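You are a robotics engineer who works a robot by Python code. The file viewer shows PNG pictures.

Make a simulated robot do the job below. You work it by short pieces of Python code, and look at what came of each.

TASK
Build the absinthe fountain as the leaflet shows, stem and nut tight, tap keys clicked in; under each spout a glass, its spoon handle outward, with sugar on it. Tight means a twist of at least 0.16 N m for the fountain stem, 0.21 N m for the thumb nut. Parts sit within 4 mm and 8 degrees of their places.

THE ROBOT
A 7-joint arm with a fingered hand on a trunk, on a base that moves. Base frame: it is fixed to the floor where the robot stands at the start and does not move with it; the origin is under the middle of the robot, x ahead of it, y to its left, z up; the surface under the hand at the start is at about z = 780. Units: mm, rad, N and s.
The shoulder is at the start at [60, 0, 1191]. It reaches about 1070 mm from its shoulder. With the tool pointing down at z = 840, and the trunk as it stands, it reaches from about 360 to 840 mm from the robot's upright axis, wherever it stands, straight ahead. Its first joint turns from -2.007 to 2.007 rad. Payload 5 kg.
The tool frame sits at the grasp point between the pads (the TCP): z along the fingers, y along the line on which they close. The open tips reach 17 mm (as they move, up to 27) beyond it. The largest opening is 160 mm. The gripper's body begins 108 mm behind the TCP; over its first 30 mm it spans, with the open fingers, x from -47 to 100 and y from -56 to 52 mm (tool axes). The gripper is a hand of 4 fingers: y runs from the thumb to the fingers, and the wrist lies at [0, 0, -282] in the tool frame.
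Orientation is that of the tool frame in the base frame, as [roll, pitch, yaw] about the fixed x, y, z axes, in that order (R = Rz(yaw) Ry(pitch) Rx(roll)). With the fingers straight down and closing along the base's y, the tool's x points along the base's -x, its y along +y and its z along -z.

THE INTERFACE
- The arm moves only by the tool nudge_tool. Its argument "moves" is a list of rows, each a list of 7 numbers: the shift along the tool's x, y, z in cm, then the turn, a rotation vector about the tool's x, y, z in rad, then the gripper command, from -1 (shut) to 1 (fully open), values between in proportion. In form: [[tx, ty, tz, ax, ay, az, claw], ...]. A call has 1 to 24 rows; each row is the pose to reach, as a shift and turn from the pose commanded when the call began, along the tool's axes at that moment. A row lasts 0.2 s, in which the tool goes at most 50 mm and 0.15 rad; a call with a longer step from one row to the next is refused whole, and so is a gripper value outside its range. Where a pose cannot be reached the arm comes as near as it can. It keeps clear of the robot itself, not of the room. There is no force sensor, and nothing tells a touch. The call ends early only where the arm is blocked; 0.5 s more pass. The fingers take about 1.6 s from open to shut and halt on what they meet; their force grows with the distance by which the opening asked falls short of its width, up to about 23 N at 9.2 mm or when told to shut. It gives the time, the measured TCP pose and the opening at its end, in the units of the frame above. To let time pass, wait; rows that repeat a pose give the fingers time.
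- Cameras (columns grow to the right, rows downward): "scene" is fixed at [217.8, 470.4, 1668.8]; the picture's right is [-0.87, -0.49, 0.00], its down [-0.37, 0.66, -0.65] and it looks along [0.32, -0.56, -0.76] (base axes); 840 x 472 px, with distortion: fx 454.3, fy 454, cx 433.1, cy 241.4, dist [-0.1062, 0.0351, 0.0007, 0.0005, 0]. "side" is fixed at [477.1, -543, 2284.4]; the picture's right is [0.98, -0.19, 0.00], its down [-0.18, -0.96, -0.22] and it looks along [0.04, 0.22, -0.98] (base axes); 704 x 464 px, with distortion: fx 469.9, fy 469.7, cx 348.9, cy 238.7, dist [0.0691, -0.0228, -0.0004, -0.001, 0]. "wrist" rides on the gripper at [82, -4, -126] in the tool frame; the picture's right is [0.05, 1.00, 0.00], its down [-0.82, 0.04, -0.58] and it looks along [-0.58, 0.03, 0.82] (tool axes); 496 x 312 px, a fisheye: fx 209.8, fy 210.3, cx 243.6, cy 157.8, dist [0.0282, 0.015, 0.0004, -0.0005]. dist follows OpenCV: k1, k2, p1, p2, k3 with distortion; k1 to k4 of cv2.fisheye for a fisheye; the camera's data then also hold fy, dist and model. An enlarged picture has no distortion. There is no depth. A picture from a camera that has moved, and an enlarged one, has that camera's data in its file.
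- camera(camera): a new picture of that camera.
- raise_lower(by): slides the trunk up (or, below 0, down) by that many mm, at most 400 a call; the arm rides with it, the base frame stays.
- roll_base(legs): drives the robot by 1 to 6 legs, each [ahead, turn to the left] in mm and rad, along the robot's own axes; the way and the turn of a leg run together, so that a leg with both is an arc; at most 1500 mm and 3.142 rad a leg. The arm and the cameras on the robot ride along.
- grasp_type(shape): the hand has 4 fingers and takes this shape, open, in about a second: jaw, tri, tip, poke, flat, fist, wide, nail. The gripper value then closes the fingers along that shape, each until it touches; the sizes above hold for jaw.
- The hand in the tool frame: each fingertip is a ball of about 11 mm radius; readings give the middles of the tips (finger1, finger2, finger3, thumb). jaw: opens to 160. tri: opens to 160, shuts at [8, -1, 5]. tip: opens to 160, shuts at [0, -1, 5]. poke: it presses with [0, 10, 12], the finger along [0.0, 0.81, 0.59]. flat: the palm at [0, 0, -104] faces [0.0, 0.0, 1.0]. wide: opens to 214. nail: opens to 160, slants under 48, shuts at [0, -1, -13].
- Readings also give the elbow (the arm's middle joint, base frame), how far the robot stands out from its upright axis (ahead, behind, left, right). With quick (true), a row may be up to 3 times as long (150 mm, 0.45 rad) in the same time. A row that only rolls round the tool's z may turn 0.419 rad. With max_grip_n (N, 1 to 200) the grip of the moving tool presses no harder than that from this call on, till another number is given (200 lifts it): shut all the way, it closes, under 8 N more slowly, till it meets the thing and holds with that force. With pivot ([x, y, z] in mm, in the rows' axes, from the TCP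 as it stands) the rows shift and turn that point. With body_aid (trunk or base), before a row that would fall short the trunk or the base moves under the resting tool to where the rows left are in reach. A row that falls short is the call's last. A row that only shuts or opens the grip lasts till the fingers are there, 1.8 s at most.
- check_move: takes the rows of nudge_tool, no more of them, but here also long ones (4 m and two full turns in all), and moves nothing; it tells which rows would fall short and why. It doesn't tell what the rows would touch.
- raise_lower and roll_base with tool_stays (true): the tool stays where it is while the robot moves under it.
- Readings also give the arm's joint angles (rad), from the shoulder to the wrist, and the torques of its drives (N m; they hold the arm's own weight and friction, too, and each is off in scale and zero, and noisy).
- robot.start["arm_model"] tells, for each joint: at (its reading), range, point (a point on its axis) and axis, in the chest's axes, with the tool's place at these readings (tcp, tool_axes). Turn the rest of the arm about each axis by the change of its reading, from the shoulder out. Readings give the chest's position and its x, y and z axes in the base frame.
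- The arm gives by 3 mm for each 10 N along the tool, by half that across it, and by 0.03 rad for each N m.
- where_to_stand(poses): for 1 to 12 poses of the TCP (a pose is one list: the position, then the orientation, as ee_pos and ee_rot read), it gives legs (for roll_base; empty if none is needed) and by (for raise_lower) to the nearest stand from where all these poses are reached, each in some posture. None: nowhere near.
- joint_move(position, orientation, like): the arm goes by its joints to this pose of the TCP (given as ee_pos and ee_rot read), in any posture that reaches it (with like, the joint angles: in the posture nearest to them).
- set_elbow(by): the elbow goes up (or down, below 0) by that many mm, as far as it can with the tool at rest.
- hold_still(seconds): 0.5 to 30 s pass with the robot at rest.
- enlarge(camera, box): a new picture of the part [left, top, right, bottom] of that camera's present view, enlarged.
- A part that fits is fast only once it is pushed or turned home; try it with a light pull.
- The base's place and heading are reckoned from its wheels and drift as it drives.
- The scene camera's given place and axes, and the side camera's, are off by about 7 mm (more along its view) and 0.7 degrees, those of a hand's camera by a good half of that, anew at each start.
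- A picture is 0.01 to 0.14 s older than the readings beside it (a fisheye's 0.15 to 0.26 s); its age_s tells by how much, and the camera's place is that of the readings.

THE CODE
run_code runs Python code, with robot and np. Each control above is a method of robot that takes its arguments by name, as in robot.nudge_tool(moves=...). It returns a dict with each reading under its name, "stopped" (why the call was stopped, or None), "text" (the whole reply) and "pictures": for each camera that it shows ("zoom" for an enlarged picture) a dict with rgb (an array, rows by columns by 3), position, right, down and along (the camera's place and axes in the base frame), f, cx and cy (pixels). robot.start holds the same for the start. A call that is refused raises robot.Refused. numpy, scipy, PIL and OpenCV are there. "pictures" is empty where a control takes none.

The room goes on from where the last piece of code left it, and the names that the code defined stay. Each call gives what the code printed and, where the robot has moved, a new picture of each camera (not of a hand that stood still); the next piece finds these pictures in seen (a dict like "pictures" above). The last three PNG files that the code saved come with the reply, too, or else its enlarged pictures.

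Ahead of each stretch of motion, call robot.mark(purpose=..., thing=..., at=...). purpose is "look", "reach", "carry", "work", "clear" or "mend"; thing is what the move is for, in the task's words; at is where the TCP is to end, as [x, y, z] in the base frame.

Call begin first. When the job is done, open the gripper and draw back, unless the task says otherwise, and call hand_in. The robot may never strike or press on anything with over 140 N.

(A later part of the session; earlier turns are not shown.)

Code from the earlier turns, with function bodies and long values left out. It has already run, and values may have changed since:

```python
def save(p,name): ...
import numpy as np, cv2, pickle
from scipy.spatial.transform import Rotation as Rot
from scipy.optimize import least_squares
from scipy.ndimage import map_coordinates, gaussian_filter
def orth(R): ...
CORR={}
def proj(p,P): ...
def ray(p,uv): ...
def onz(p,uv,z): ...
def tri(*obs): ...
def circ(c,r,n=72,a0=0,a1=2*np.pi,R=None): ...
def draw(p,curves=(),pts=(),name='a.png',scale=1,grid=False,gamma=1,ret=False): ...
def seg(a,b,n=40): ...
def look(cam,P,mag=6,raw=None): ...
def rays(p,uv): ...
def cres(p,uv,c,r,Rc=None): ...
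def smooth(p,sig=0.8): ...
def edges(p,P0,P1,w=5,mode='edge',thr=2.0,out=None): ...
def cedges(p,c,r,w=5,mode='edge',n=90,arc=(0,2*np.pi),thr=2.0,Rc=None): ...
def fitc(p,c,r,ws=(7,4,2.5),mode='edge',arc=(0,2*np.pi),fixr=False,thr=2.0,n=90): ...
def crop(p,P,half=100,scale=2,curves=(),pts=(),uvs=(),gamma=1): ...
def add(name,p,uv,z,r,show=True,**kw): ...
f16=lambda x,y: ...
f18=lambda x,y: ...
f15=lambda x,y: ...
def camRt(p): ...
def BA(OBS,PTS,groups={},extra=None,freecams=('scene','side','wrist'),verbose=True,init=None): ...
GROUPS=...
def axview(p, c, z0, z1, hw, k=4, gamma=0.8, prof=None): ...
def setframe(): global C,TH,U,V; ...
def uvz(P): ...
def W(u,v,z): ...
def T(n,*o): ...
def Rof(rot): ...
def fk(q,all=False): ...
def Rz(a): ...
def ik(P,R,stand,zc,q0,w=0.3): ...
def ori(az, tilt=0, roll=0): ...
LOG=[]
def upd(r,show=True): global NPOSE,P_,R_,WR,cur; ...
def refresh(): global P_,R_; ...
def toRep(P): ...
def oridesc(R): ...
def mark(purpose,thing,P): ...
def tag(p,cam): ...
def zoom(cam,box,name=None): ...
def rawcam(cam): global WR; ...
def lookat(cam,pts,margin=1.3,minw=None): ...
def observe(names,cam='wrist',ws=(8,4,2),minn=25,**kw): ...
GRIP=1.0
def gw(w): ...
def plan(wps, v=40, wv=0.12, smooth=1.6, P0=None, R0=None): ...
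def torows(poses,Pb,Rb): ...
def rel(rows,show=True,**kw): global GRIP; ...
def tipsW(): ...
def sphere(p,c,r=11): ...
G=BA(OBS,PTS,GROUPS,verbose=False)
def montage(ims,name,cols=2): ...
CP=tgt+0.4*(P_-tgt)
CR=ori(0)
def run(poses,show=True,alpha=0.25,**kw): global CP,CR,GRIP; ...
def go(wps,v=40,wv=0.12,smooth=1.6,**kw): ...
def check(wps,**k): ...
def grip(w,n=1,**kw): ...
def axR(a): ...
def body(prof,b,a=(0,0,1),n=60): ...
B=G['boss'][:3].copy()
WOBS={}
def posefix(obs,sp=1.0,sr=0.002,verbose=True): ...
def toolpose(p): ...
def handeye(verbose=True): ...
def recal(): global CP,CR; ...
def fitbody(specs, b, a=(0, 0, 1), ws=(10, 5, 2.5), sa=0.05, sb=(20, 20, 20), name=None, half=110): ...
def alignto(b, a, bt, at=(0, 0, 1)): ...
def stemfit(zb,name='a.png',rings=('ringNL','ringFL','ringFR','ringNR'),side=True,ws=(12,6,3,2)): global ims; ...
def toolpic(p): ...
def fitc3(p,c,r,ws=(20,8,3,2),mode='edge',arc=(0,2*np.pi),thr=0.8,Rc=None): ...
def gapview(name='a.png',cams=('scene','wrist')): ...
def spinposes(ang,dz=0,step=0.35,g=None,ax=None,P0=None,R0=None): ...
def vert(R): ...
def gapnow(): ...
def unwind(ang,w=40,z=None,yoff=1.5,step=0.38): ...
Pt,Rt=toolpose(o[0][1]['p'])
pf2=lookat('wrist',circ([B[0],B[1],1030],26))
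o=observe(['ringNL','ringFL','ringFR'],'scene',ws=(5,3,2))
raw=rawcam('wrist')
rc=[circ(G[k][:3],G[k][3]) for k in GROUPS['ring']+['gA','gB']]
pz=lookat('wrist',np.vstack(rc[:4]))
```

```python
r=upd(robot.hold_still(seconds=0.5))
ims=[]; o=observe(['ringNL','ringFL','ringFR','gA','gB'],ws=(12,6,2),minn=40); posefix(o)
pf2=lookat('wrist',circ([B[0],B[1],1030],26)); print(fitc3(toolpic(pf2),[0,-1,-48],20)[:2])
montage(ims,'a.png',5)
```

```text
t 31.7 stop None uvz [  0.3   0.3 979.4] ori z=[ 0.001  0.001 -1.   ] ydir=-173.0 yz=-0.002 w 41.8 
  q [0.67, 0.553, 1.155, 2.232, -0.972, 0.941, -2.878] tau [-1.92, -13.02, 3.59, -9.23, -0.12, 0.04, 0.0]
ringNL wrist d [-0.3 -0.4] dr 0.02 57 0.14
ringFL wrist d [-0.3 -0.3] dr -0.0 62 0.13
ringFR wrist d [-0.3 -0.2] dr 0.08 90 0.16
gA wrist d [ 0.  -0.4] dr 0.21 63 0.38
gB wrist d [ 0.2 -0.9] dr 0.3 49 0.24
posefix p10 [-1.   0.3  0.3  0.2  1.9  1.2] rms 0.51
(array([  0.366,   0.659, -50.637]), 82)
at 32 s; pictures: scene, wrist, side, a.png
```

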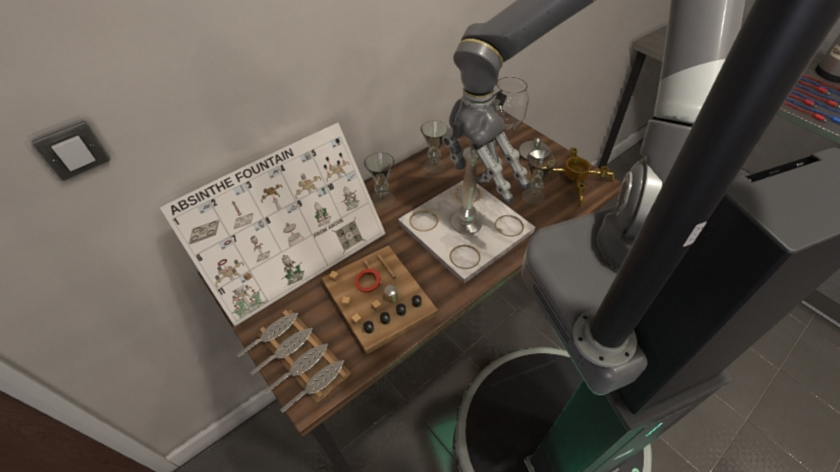

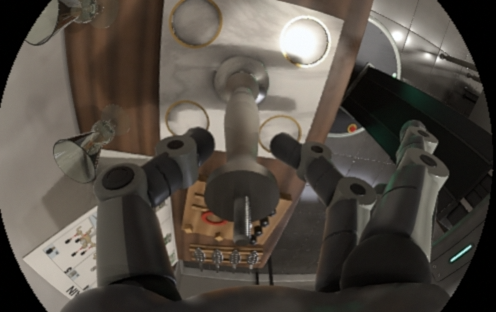

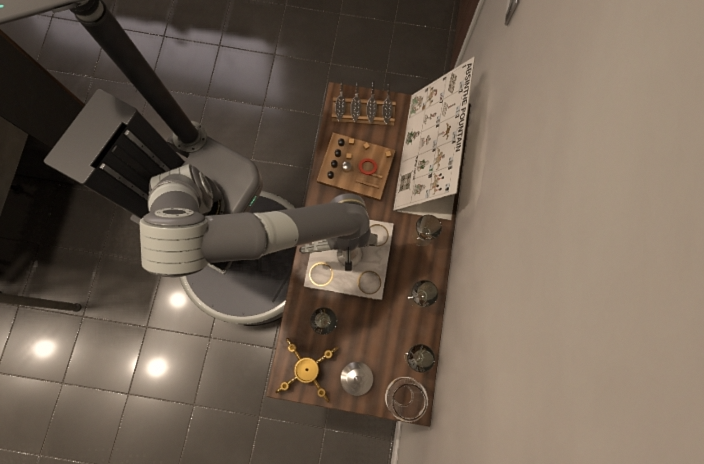

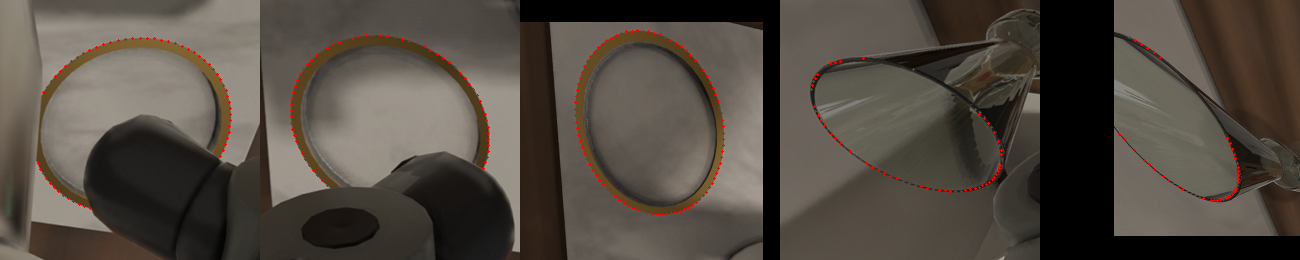

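```python
recal(); Pt,Rt=toolpose(o[0][1]['p']); print(uvz(Pt),uvz(CP))
OFF=Pt-CP; print('true minus commanded',OFF)
AXC=B-OFF*[1,1,0]      # the stem's axis in commanded coordinates
def unwind(ang,w=40,dz=0,yoff=0.3,step=0.39):
    R1=vert(CR); P1=np.array([AXC[0],AXC[1],CP[2]+dz])+yoff*R1[:,1]
    return [(CP,CR,gw(w))]+spinposes(-ang,0,step,gw(w),ax=AXC,P0=P1,R0=R1)
def stroke(ang,dz,step=0.36):
    R1=vert(CR); P1=np.array([AXC[0],AXC[1],CP[2]])+0.3*R1[:,1]
    return run([(P1,R1,-1)]+spinposes(ang,dz,step,-1,ax=AXC,P0=P1,R0=R1),alpha=0)
mark('work','fountain stem',CP-[0,0,2.4])
for k in range(2):
    run([(CP,CR,-1)],alpha=0,show=False)
    r=run(spinposes(6.0,-1.2,0.36,-1,ax=AXC),alpha=0); print('gap',gapnow())
    if r['stopped']: break
    r=run(unwind(6.0),alpha=0); print('gap',gapnow())
    if r['stopped']: break
```

```text
handeye [-0.3  1.5  0.8  4.3  7.2  4.2 -2.7 -1.4 19.6] +- [0.5 0.5 0.4 1.  2.2 3.  1.3 1.9 3.5] rms 0.66
[  0.693   0.895 979.334] [ -0.935   0.172 980.625]
true minus commanded [ 1.779  0.108 -1.291]
t 38.2 stop None uvz [  0.3  -0.3 979.1] ori z=[ 0.001 -0.005 -1.   ] ydir=-157.1 yz=0.001 w 19.2 
  q [-0.321, 0.271, 0.009, 2.234, -0.202, 0.737, 2.553] tau [-0.88, -16.57, -3.13, -10.08, -0.5, 0.15, -0.11]
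  cmd [ -1.2   0.3 979.4] err [ 1.5 -0.6 -0.3] [-0.005 -0.001 -0.005] rows 18 tips [0.0, 18.5, 6.2] [0.4, -22.0, 3.5]
gap 2.9500000000000455
t 43.0 stop None uvz [ -1.2  -1.7 981.6] ori z=[-0.    -0.001 -1.   ] ydir=-172.9 yz=0.001 w 39.5 
  q [0.674, 0.552, 1.157, 2.232, -0.974, 0.944, -2.885] tau [-2.26, -12.96, 3.98, -8.52, -0.16, -0.07, -0.1]
  cmd [ -1.9  -0.8 979.4] err [ 0.6 -0.9  2.2] [-0.001  0.001  0.003] rows 18 tips [-0.3, 30.1, 6.5] [0.3, -32.7, 4.2]
gap 2.9500000000000455
t 48.6 stop None uvz [ -1.   -1.3 978.3] ori z=[ 0.006 -0.002 -1.   ] ydir=-157.2 yz=-0.005 w 18.0 
  q [-0.323, 0.269, 0.005, 2.236, -0.197, 0.735, 2.546] tau [-1.85, -15.33, -0.86, -9.61, 0.1, 0.53, -0.06]
  cmd [ -1.8  -0.9 978.2] err [ 0.9 -0.4  0.1] [-0.002 -0.006 -0.007] rows 18 tips [-1.2, 17.8, 6.2] [0.3, -22.0, 4.2]
gap 1.75
t 53.5 stop None uvz [ -1.   -1.7 978.6] ori z=[ 0.006  0.001 -1.   ] ydir=-173.0 yz=-0.006 w 39.7 
  q [0.674, 0.552, 1.154, 2.238, -0.976, 0.93, -2.876] tau [-2.39, -13.31, 4.06, -8.49, -0.25, -0.13, -0.11]
  cmd [ -1.9  -0.8 978.2] err [ 0.8 -0.9  0.4] [ 0.001 -0.006  0.001] rows 18 tips [0.5, 31.3, 7.1] [0.4, -32.7, 3.7]
gap 1.75
at 53 s; pictures: scene, wrist, side, 192_zoom.png, 195_zoom.png, 197_zoom.png
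```

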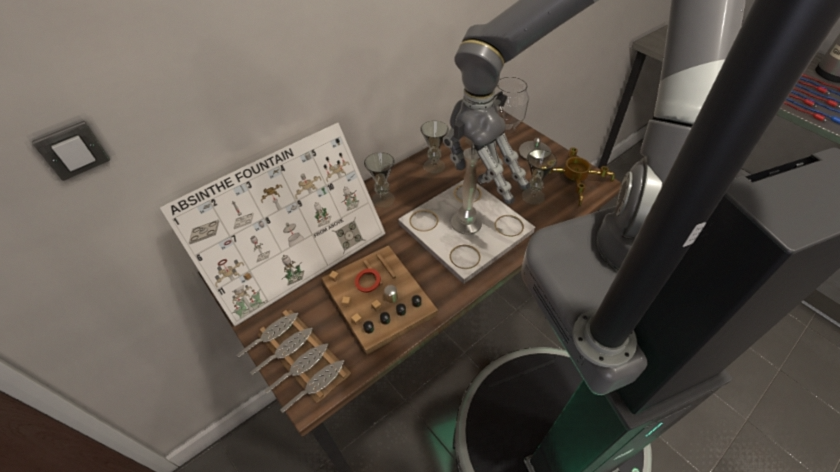

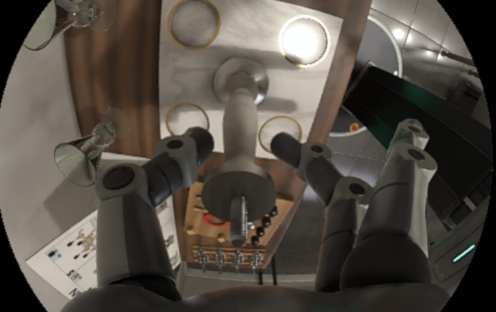

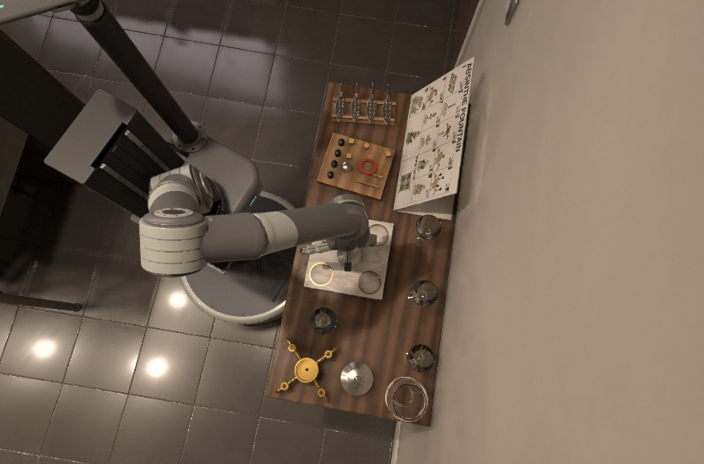

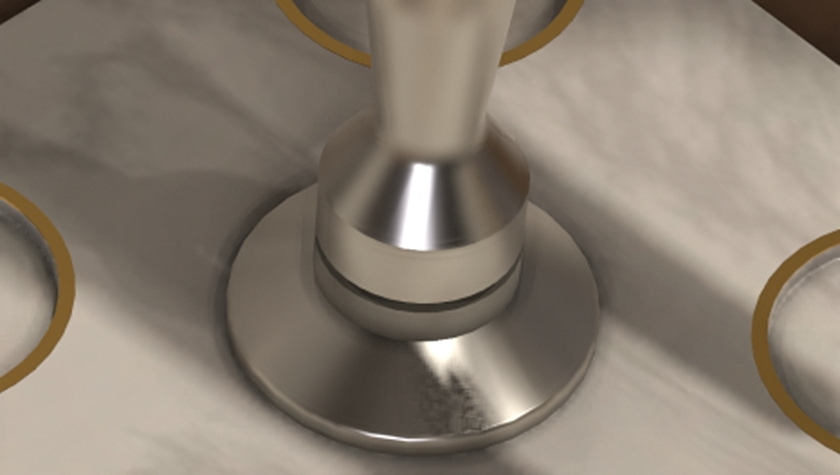

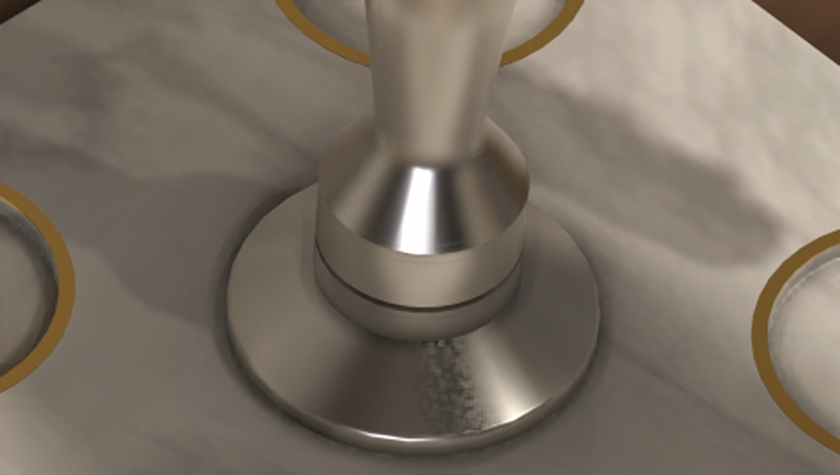

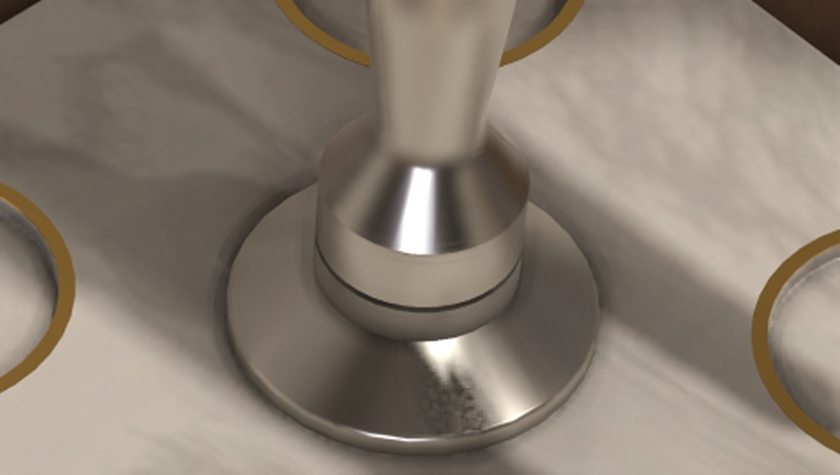

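```python
r=robot.camera(camera='wrist'); print([k for k in r])
run([(CP,CR,-1)],alpha=0,show=False); print('w',cur['width'],cur['fingertips'])
r=run(spinposes(6.0,-1.2,0.36,-1,ax=AXC),alpha=0); print('gap',gapnow())
pf2=lookat('wrist',circ([B[0],B[1],1026],26)); print(fitc3(toolpic(pf2),[0,-1,-48],20)[:2])
pz=lookat('wrist',[P_+R_@[0,-45,0],P_+R_@[0,45,0]]); save(pz,'a.png')
r=run(unwind(5.2),alpha=0); print('gap',gapnow())
for i in range(3): print(robot.camera(camera='wrist').get('joint torques'))
```

```text
['stopped', 'text', 'taken', 'pictures']
w 19.0 [[30.2, 112.9, -4.9], [-0.7, 17.6, 5.8], [-30.9, 113.0, -5.4], [0.3, -23.2, 4.5]]
t 59.0 stop None uvz [ -1.3  -1.5 976.5] ori z=[ 0.002 -0.003 -1.   ] ydir=-157.1 yz=-0.001 w 18.4 
  q [-0.349, 0.274, -0.026, 2.236, -0.182, 0.735, 2.531] tau [-0.7, -15.87, -3.11, -9.84, -0.53, 0.4, -0.05]
  cmd [ -1.8  -0.9 977. ] err [ 0.5 -0.6 -0.5] [-0.003 -0.002 -0.004] rows 18 tips [-0.7, 17.6, 5.8] [0.3, -23.2, 4.5]
gap 0.6499999999999773
(array([  0.728,  -2.222, -50.155]), 81)
t 63.5 stop None uvz [ -2.2  -0.4 977.2] ori z=[-0.     0.003 -1.   ] ydir=141.5 yz=0.002 w 41.8 
  q [0.579, 0.466, 1.025, 2.239, -0.826, 0.862, -2.173] tau [-1.45, -13.77, 2.75, -9.07, -0.06, -0.11, -0.08]
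  cmd [ -1.8  -0.6 977. ] err [-0.4  0.2  0.2] [ 0.003 -0.     0.007] rows 16 tips [0.2, 30.8, 5.8] [-0.5, -33.2, 3.9]
gap 0.6499999999999773
None
None
None
at 64 s; pictures: scene, wrist, side, a.png
```

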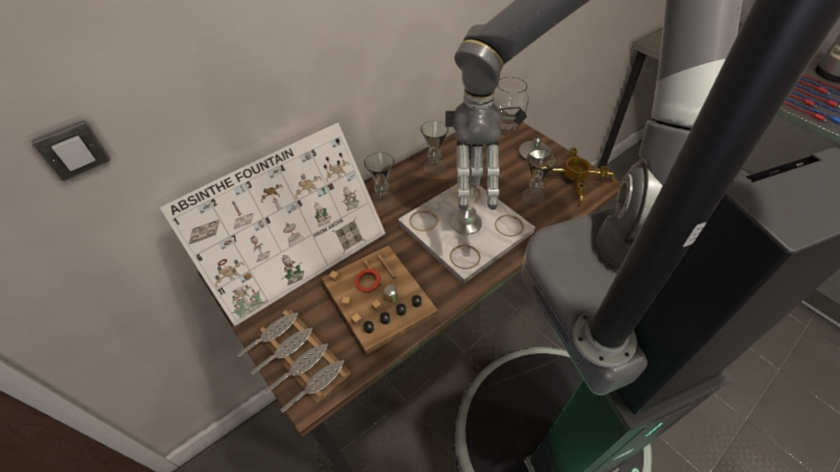

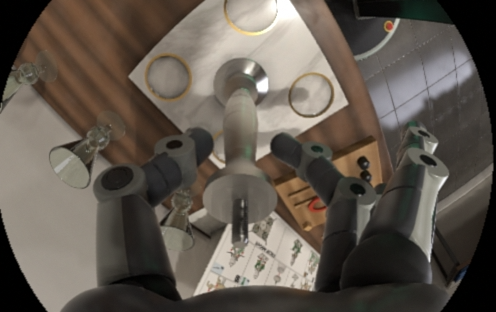

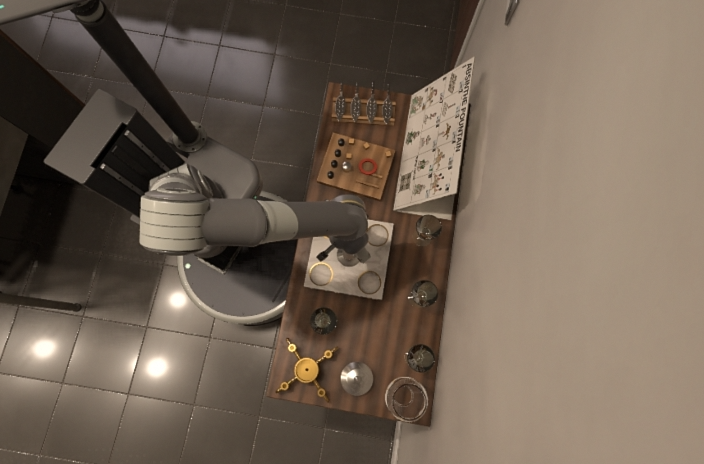

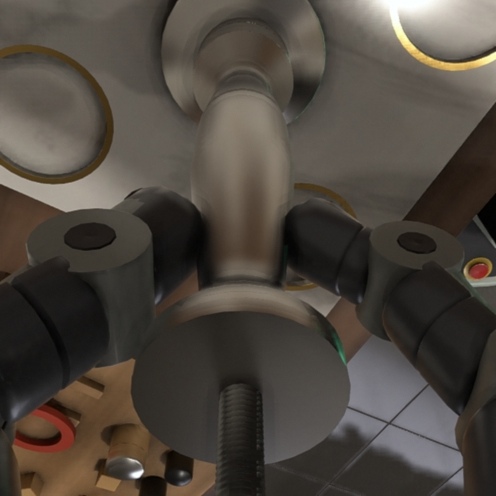

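```python
print('baseline',np.mean([l['joint torques'][6] for l in LOG]),np.std([l['joint torques'][6] for l in LOG]))
run([(CP,CR,-1)],alpha=0,show=False)
def tq(): return cur['joint torques'][6]+0.06
def brief(a): print('ang %.2f'%a,'tq %.2f'%tq(),'w',cur['width'],'lag %.4f'%Rot.from_matrix(R_@CR.T).as_rotvec()[2],'tips',cur['fingertips'][1],cur['fingertips'][3],cur['stopped'])
a=2.2; run(spinposes(a,-0.45,0.36,-1,ax=AXC),alpha=0,show=False); brief(a)
while a<5.0 and tq()<0.27:
    d=0.3 if tq()<0.12 else 0.15
    run(spinposes(d,-0.03,0.36,-1,ax=AXC),alpha=0,show=False); a+=d; brief(a)
    if cur['stopped']: break
print(cur['joint angles'])
L=gapview(cams=('scene',))
pz=lookat('wrist',[P_+R_@[0,-45,0],P_+R_@[0,45,0]]); montage([L[0],pz['rgb']],'a.png')
```

```text
baseline -0.05473684210526316 0.0506139590744055
ang 2.20 tq 0.31 w 20.1 lag 0.0038 tips [0.6, 17.6, 6.3] [-0.1, -21.9, 3.0] None
[0.173, 0.314, 0.555, 2.234, -0.466, 0.757, -0.227]
at 67 s; pictures: scene, wrist, side, a.png
```

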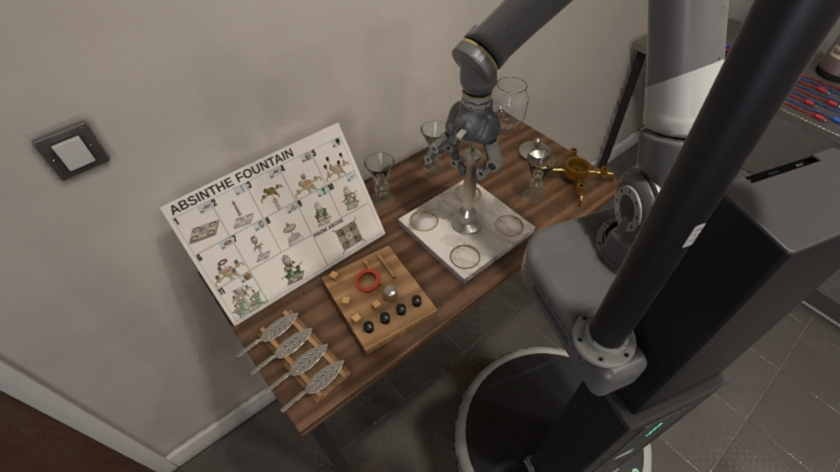

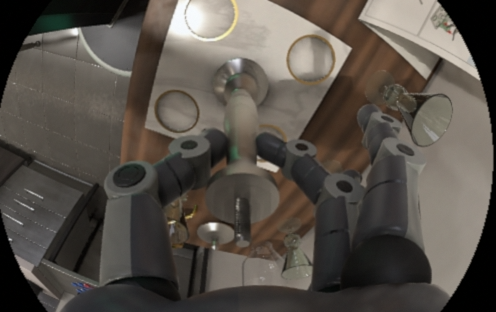

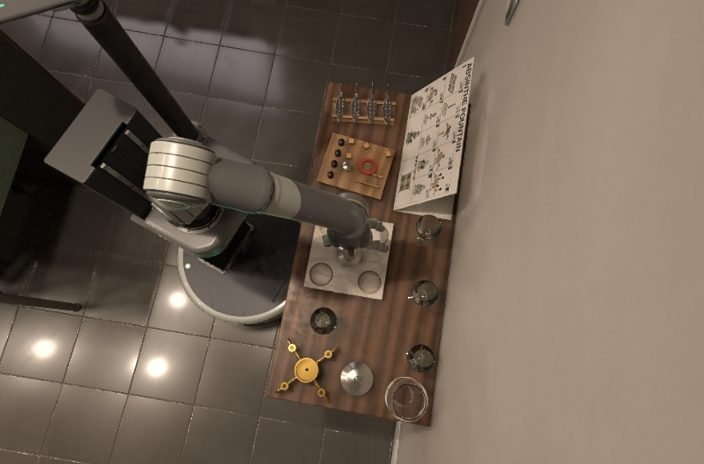

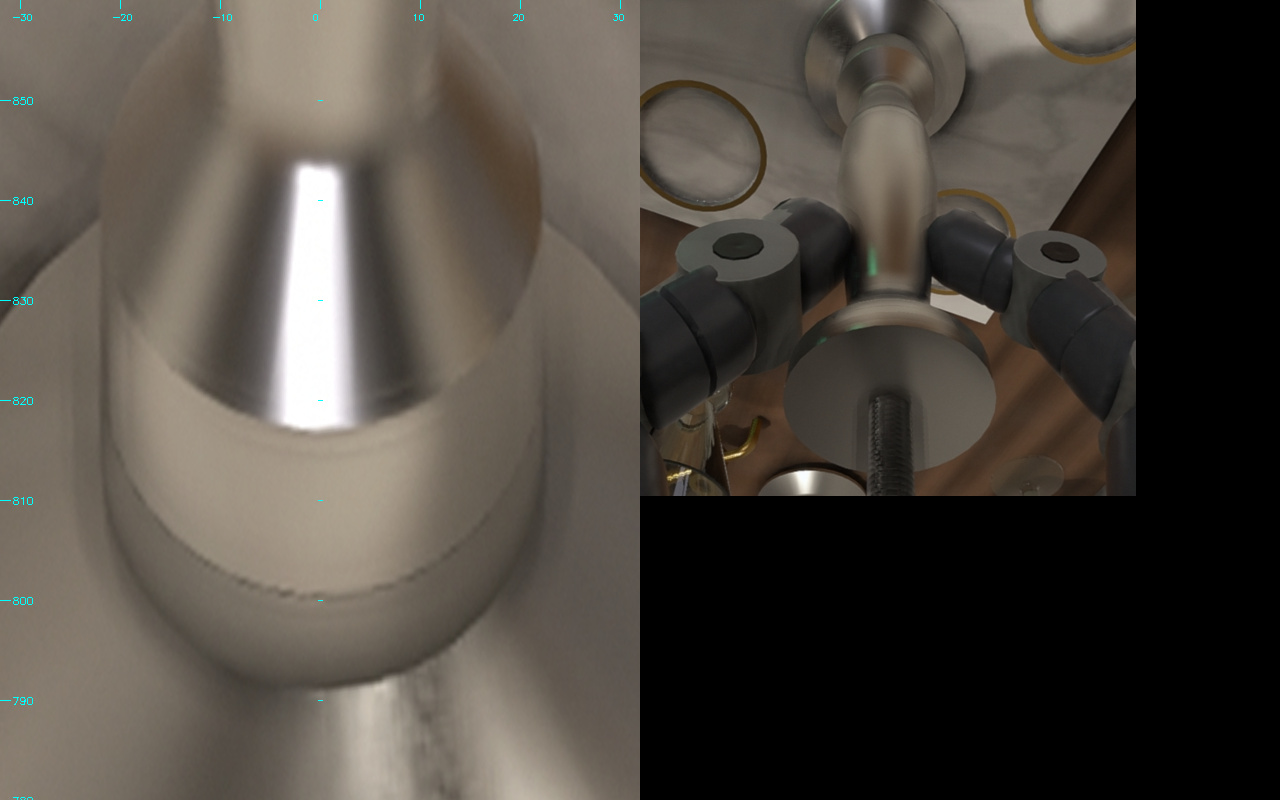

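```python
run(spinposes(0.12,0,0.36,-1,ax=AXC),alpha=0,show=False); brief(a+.12)
upd(robot.hold_still(seconds=0.5),False); brief(a+.12)
ims=[]; o=observe(['ringNL','ringFL','ringFR','ringNR'],'scene',ws=(5,3,2))
ims=[]; o=observe(['ringNL','ringFL','ringNR','gA','lid'],ws=(12,6,2),minn=40); posefix(o)
pf2=lookat('wrist',circ([B[0],B[1],1024],26)); print(fitc3(toolpic(pf2),[0,-1,-48],20)[:2]); x=fitc3(pf2,[B[0],B[1],1024.3],20); print(uvz(x[0]),x[1])
montage(ims,'a.png',5)
```

```text
ang 2.32 tq 0.28 w 20.1 lag 0.0108 tips [0.6, 17.6, 6.3] [-0.1, -21.9, 3.0] None
ang 2.32 tq 0.41 w 20.1 lag 0.0098 tips [0.6, 17.6, 6.3] [-0.1, -21.9, 3.0] None
ringNL scene d [ 0.  -0.2] dr -0.01 90 0.12
ringFL scene d [-0.1 -0.1] dr 0.03 90 0.12
ringFR scene d [-0. -0.] dr 0.03 65 0.14
ringNR scene d [-0.1 -0.2] dr 0.06 90 0.14
ringNL wrist d [ 0.5 -0.8] dr 0.52 53 0.22
ringFL wrist d [ 0.3 -0.7] dr -0.05 90 0.14
ringNR wrist d [ 0.5 -0.2] dr -0.05 63 0.14
gA wrist d [-1.  -0.6] dr 0.06 84 0.43
lid wrist d [-0.3  0.5] dr -0.07 69 0.21
posefix p23 [-1.9 -0.2 -0.7 -0.2  4.3 -0.2] rms 0.9
(array([ -2.292,  -0.191, -48.972]), 81)
[  -0.486    0.005 1026.008] 81
at 69 s; pictures: scene, wrist, side, a.png
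```

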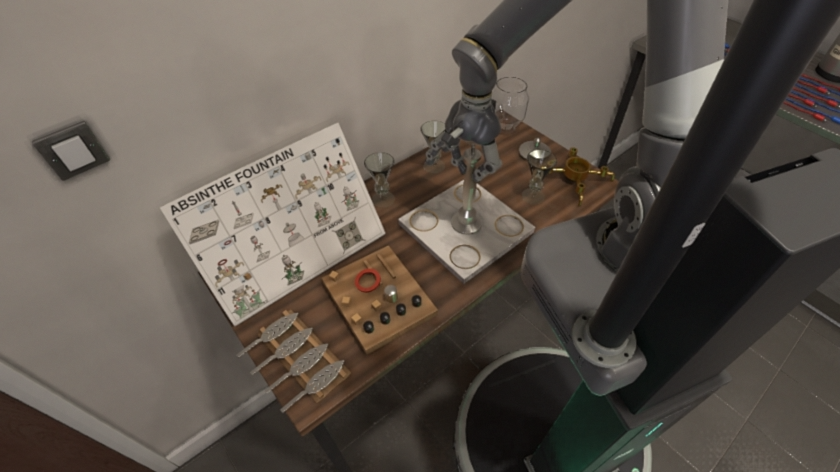

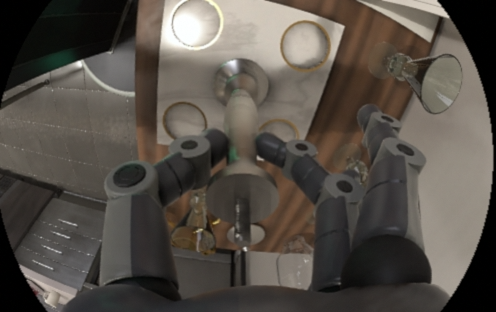

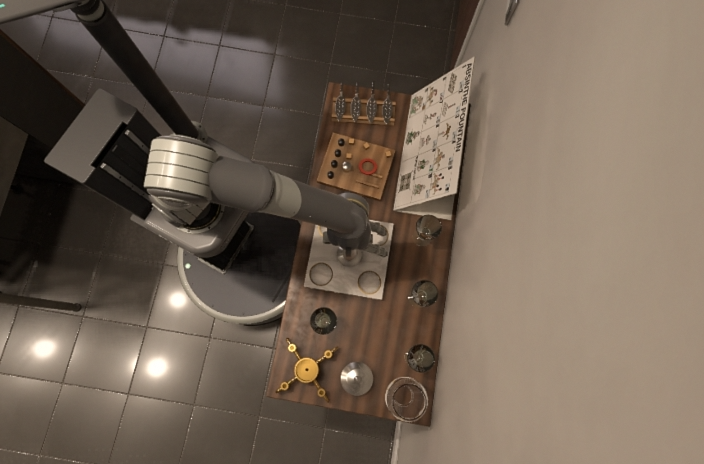

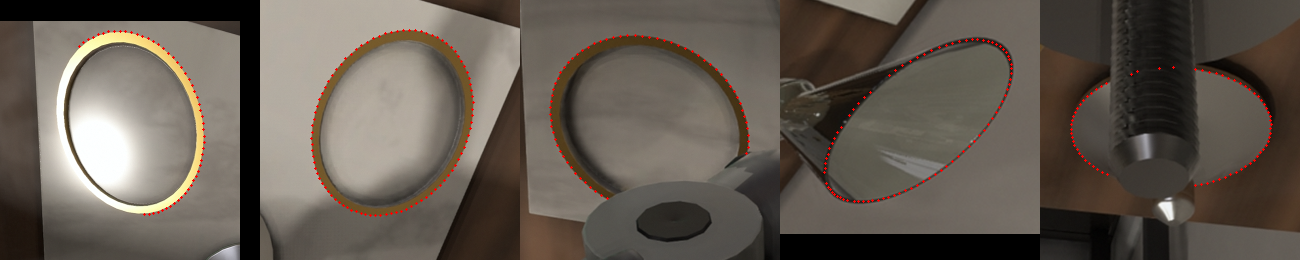

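```python
recal()
def oy(ydir): return ori(0,0,90-ydir)
print(oridesc(oy(-90)),oridesc(CR))
def plan(wps,v=40,wv=0.12,smooth=1.6,P0=None,R0=None):
    Ps=[CP if P0 is None else P0]; Rs=[CR if R0 is None else R0]; gs=[GRIP]; ts=[0.]
    for w in wps:
        P=Ps[-1] if w[0] is None else np.array(w[0],float); R=Rs[-1] if w[1] is None else w[1]
        g=gs[-1] if len(w)<3 or w[2] is None else gw(w[2]); vv=w[3] if len(w)>3 else v
        rv=Rot.from_matrix(Rs[-1].T@R).as_rotvec(); ang=np.linalg.norm(rv)
        ts.append(ts[-1]+max(np.linalg.norm(P-Ps[-1])/vv,ang/wv,abs(g-gs[-1])/0.25,0.3)); Ps.append(P); Rs.append(R); gs.append(g)
    ts=np.array(ts)
    from scipy.spatial.transform import Slerp
    sl=Slerp(ts,Rot.from_matrix(np.array(Rs))); Ps=np.array(Ps)
    n=int(np.ceil(ts[-1]+smooth)); out=[]; xs=np.linspace(0,1,13); wt=np.sin(np.pi*(xs*.92+.04))**2; wt/=wt.sum()
    for k in range(1,n+1):
        tt=np.clip(k*(ts[-1]+smooth)/n-xs*smooth,0,ts[-1])
        out.append((np.array([np.interp(tt,ts,Ps[:,i])@wt for i in range(3)]),sl(tt).mean(wt).as_matrix(),float(np.interp(tt,ts,gs)@wt)))
    return out
def go(wps,v=40,wv=0.135,smooth=2.2,**kw): return run(plan(wps,v,wv,smooth,CP,CR),**kw)
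def settle(): upd(robot.hold_still(seconds=0.5),False)
cup=G['cup'][:3].copy(); print(uvz(cup),[uvz(G[k]).round(1) for k in GROUPS['tap']])
mark('clear','fountain stem',W(-5,-70,985))
r=grip(62,show=False)
hov=np.array([cup[0],cup[1],868.])-5*V
mark('reach','tap manifold',hov)
r=go([(CP-70*V+[0,0,8],None,70,30),(W(-45,-270,985),oy(-55),90),(hov-6*V+[0,0,75],oy(-90),92),(hov,None,92,22)])
```

```text
handeye [-0.9  1.5  0.7  4.3  6.8  5.9 -3.8 -2.1 21.6] +- [0.4 0.4 0.3 0.9 2.  2.8 1.1 1.8 3.3] rms 0.75
z=[ 0.  0. -1.] ydir=-90.0 yz=0.000 z=[ 0.  0. -1.] ydir=8.3 yz=0.000
[ -65.116 -372.515  835.477] [array([-120.7, -317. ,  827.5]), array([-120.6, -428.1,  827.5]), array([  -9.5, -428. ,  827.5]), array([  -9.7, -317. ,  827.5])]
t 74.9 stop None uvz [ -65.1 -377.8  868.3] ori z=[ 0.004  0.001 -1.   ] ydir=-90.2 yz=-0.001 w 89.5 
  q [0.525, 0.684, 0.028, 1.911, -0.19, 0.632, 0.597] tau [-1.64, -23.68, -2.0, -9.0, -0.15, -0.22, -0.02]
  cmd [ -65.1 -377.5  868. ] err [ 0.1 -0.3  0.3] [ 0.001 -0.004 -0.004] rows 21 tips [0.2, 56.5, 6.3] [0.3, -57.4, 4.0]
at 75 s; pictures: scene, wrist, side
```

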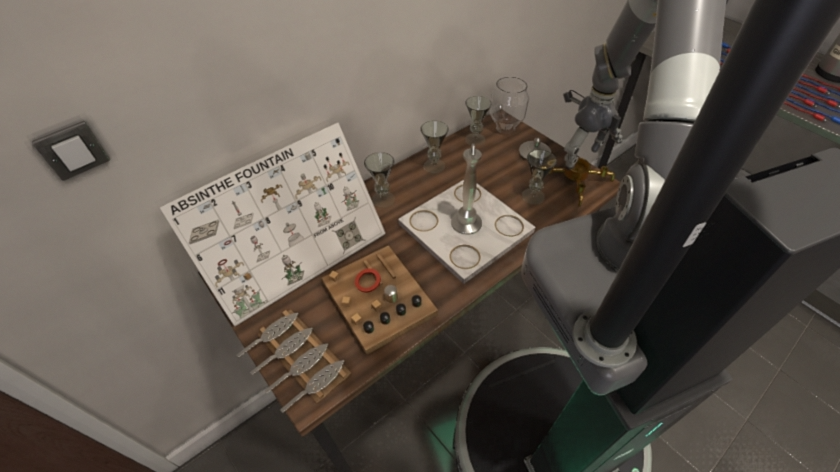

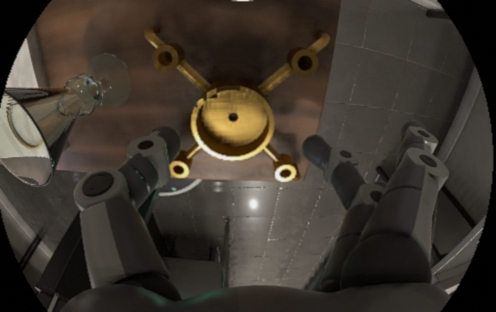

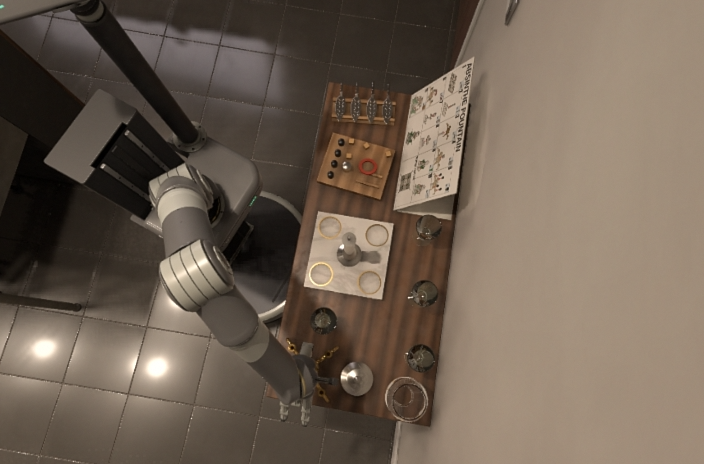

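```python
ims=[]; o=observe(['t1','t2','t3','t4','cup'],ws=(14,7,2.5),minn=40,thr=1); posefix(o,sp=1.2,sr=.003)
Pt,Rt=toolpose(o[0][1]['p']); print(uvz(Pt),oridesc(Rt),uvz(CP))
pc=lookat('wrist',circ(cup,40))
for r_,z_ in ((31,835.5),(4.5,817.5)):
    x=fitc(pc,[cup[0],cup[1],z_],r_,ws=(12,6,2.5),thr=1); print(r_,uvz(x['c']),x['r'],x['n'])
T0=np.array([B[0],B[1],1024.3])
ps,pd=look('scene',T0,9),look('side',T0,9)
bS,aS=fitbody([(ps,200,20,'edge',None),(pd,200,20,'edge',None),(pd,226,3,'edge',None)],B,ws=(6,3,2),sb=(.05,.05,3),name='b.png')
print('top',uvz(bS+200*aS))
montage(ims+[crop(pc,cup,240,260/480)],'a.png',6)
```

```text
t1 wrist d [2.7 0.3] dr 0.03 67 0.15
t2 wrist d [2.3 0.1] dr 0.11 90 0.15
t3 wrist d [ 2.8 -0. ] dr 0.03 90 0.25
t4 wrist d [3.  0.5] dr 0.01 88 0.23
cup wrist d [2.6 0.3] dr 0.11 87 0.26
posefix p25 [ 1.9  1.6  2.1 -1.5 -4.5 -1.7] rms 0.33
[ -67.721 -379.145  867.601] z=[ 0.002  0.005 -1.   ] ydir=-90.3 yz=-0.005 [ -65.1   -377.58   868.075]
31 [ -65.07 -372.56  835.5 ] 31.067005260708306 81
4.5 [ -65.049 -372.525  817.5  ] 4.4878978532034255 90
    scene 200 20 in 44 / 59 med -0.4
    side 200 20 in 45 / 52 med -0.29
    side 226 3 in 60 / 60 med 0.19
  base [  0.07  -0.07 825.92] lean(u,v) [0.001 0.   ]
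top [   0.339   -0.025 1025.919]
at 75 s; pictures: b.png, a.png
```

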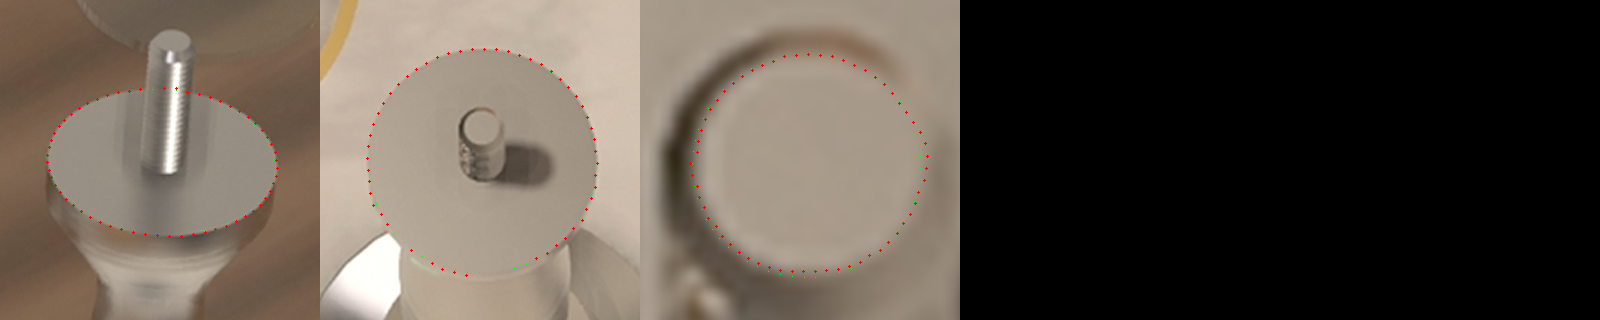

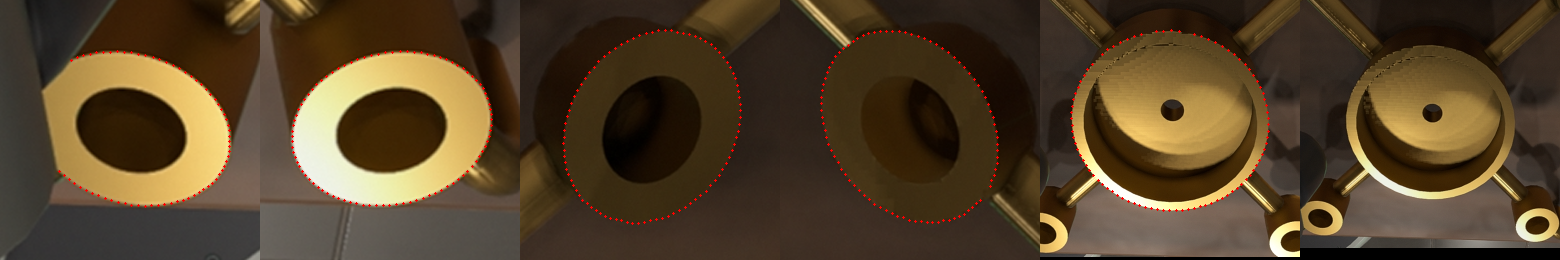

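```python
def setCP(p):
    global CP,CR
    CP,CR=toolpose(p)
recal(); setCP(o[0][1]['p']); print(uvz(CP))
tgt=np.array([cup[0],cup[1],829.5])+0.5*oy(-90)[:,1]
mark('reach','tap manifold',tgt)
r=go([(tgt+[0,0,20],oy(-90),88,14),(tgt,None,86,12)])
r=grip(0)
pc=lookat('wrist',circ(cup,85)); tpz=toolpic(pc)
print('cup in tool',fitc3(toolpic(lookat('wrist',circ(cup,38))),[0,-.5,-6],35.1)[:2])
save(pc,'a.png')
```

```text
handeye [-0.7  1.7  1.   4.1  8.   2.8 -3.  -0.6 18.2] +- [0.3 0.3 0.3 0.8 1.5 1.9 0.9 1.2 2.2] rms 0.87
[ -67.355 -378.779  867.713]
t 76.6 stop None uvz [ -62.8 -373.   830.4] ori z=[-0.001 -0.006 -1.   ] ydir=-89.8 yz=0.006 w 85.2 
  q [0.499, 0.757, 0.016, 1.908, -0.175, 0.548, 0.634] tau [-1.19, -24.28, -1.92, -8.31, -0.18, -0.32, -0.06]
  cmd [ -65.1 -373.   829.5] err [2.3 0.  0.9] [-0.006  0.001  0.003] rows 6 tips [-0.4, 53.1, 6.0] [-0.1, -55.9, 4.2]
t 78.3 stop None uvz [ -62.4 -372.6  830. ] ori z=[ 0.    -0.006 -1.   ] ydir=-89.8 yz=0.006 w 63.4 
  q [0.499, 0.757, 0.016, 1.908, -0.175, 0.546, 0.635] tau [-0.68, -25.24, -2.94, -8.93, -0.33, -0.34, -0.02]
  cmd [ -64.5 -373.   829.7] err [2.2 0.4 0.3] [-0.004 -0.     0.002] rows 1 tips [-0.3, 40.2, 5.5] [-0.4, -45.7, 3.7]
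cup in tool (array([-4.754, -1.223,  1.954]), 37)
at 78 s; pictures: scene, wrist, side, a.png
```

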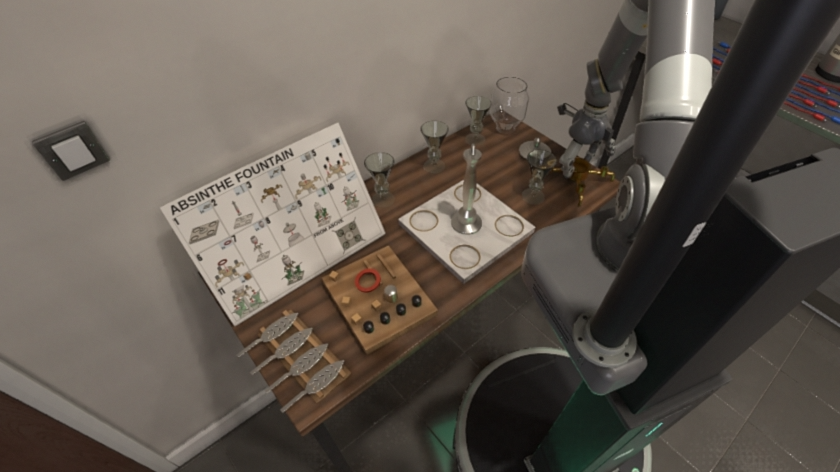

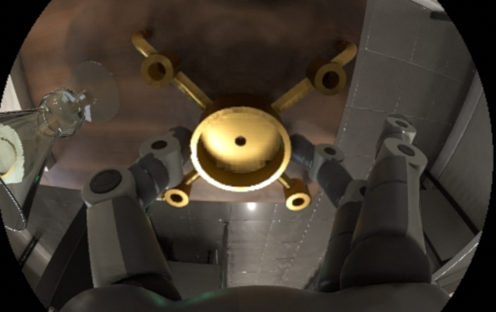

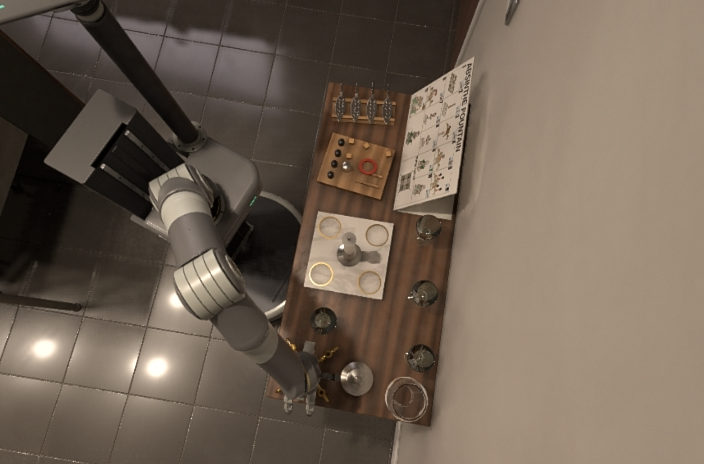

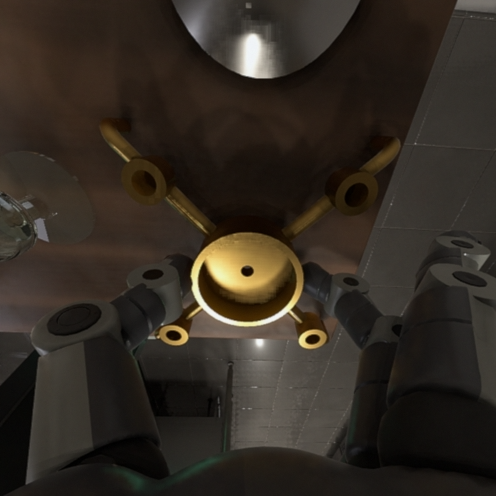

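```python
def fitrigid(specs,P0,R0,ws=(14,7,3,2),sp=(10,10,10),sr=(.08,.08,.08),name=None,thr=0.8,verbose=True):
    # specs: (pic,centre(local),r,mode[,arc about the direction facing the camera])
    x=np.zeros(6); pose=lambda x:(P0+x[:3],Rot.from_rotvec(x[3:]).as_matrix()@R0)
    for w in ws:
        P,R=pose(x); E=[]
        for s in specs:
            p,c,r,mode=s[:4]; c=P+R@np.array(c,float); t=(camRt(p)[1]-c)@R; a0=np.arctan2(t[1],t[0])
            ar=(0,2*np.pi) if len(s)<5 or s[4] is None else (a0+np.radians(s[4][0]),a0+np.radians(s[4][1]))
            E.append(cedges(p,c,r,w,mode,48,ar,thr,R))
        def fn(x):
            P,R=pose(x)
            return np.concatenate([cres(s[0],uv,P+R@np.array(s[1],float),s[2],R) for s,uv in zip(specs,E) if len(uv)]+[x[:3]/np.array(sp),x[3:]/np.array(sr)])
        x=least_squares(fn,x,loss='cauchy',f_scale=max(.6,w/5),x_scale=[1,1,1,.01,.01,.01]).x
    P,R=pose(x); L=[]; st=[]
    for s,uv in zip(specs,E):
        c=P+R@np.array(s[1],float); e=cres(s[0],uv,c,s[2],R) if len(uv) else np.array([9.]); st.append('%s:%d/%d'%(s[0]['cam'][:2],(abs(e)<1).sum(),len(uv)))
    if name:
        pics=[]
        for s in specs:
            if not any(s[0] is q for q in pics): pics.append(s[0])
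        montage([draw(q,[circ(P+R@np.array(s[1],float),s[2],90,R=R) for s in specs if s[0] is q],ret=True,gamma=.7) for q in pics],name,3 if len(pics)>4 else 2)
    if verbose: print('  inliers',' '.join(st))
    return P,R
RP=Rz(TH)  # plinth axes
TAPS=[np.array([a*55.5,b*55.5,-8.]) for a,b in ((-1,1),(1,1),(1,-1),(-1,-1))]   # NL FL FR NR
def manifspecs(cam,P,R,taps=(0,1,2,3),hole=True,cupm=True):
    sp=[]
    if cam=='wrist':
        p=lookat(cam,circ(P,36,R=R),1.15)
        if cupm: sp+=[(p,(0,0,0),35.1,'edge'),(p,(0,0,0),31,'edge')]
        if hole: sp+=[(p,(0,0,-18),4.5,'edge')]
        for k in taps:
            p=lookat(cam,circ(P+R@TAPS[k],12,R=R),1.3,60)
            if p: sp+=[(p,TAPS[k],11.05,'edge'),(p,TAPS[k],6,'edge')]
    else:
        p=look(cam,P,6)
        if cupm: sp+=[(p,(0,0,0),35.1,'edge'),(p,(0,0,0),31,'edge')]
        for k in taps: sp+=[(p,TAPS[k],11.05,'edge'),(p,TAPS[k],6,'edge')]
    return sp
def pdesc(P,R):
    M=RP.T@R; return 'uvz %s lean %s yaw %.2f'%(uvz(P).round(2),M[:2,2].round(4),np.degrees(np.arctan2(M[1,0],M[0,0])))
sp=manifspecs('wrist',cup,RP); Pm,Rm=fitrigid(sp,cup,RP,ws=(30,14,6,2.5),name='a.png'); print(pdesc(Pm,Rm))
Pt,Rt=toolpose(sp[0][0]); mP,mR=(Pm-Pt)@Rt,Rt.T@Rm; print('in tool',mP,mR[:,2])
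tgt=np.array([B[0],B[1],1088.])
mark('carry','tap manifold',tgt)
r=go([(CP+[0,0,30]-3*V,None,0,15),(W(-62,-370,1010),None,0,35),(W(-30,-170,1095),None,0,40),(tgt,oy(-90),0,30)])
settle()
```

```text
inliers wr:44/47 wr:45/48 wr:48/48 wr:47/47 wr:37/48 wr:42/48 wr:0/27 wr:46/47 wr:0/45 wr:48/48 wr:33/48
uvz [ -64.4  -370.7   835.53] lean [-0.002  0.002] yaw 0.08
in tool [-2.015 -1.89  -5.54 ] [-0.002  0.004 -1.   ]
t 82.8 stop None uvz [  -3.     2.1 1086. ] ori z=[-0.001 -0.008 -1.   ] ydir=-89.9 yz=0.008 w 63.1 
  q [-0.03, 0.082, 0.323, 2.142, -0.333, 1.08, 1.316] tau [-1.33, -14.98, -1.97, -13.24, -0.25, -0.19, -0.11]
  cmd [   0.1   -0.1 1088. ] err [-3.1  2.1 -2. ] [-0.008  0.001  0.001] rows 20 tips [-0.3, 40.2, 5.5] [0.1, -45.3, 4.0]
at 83 s; pictures: scene, wrist, side, a.png
```

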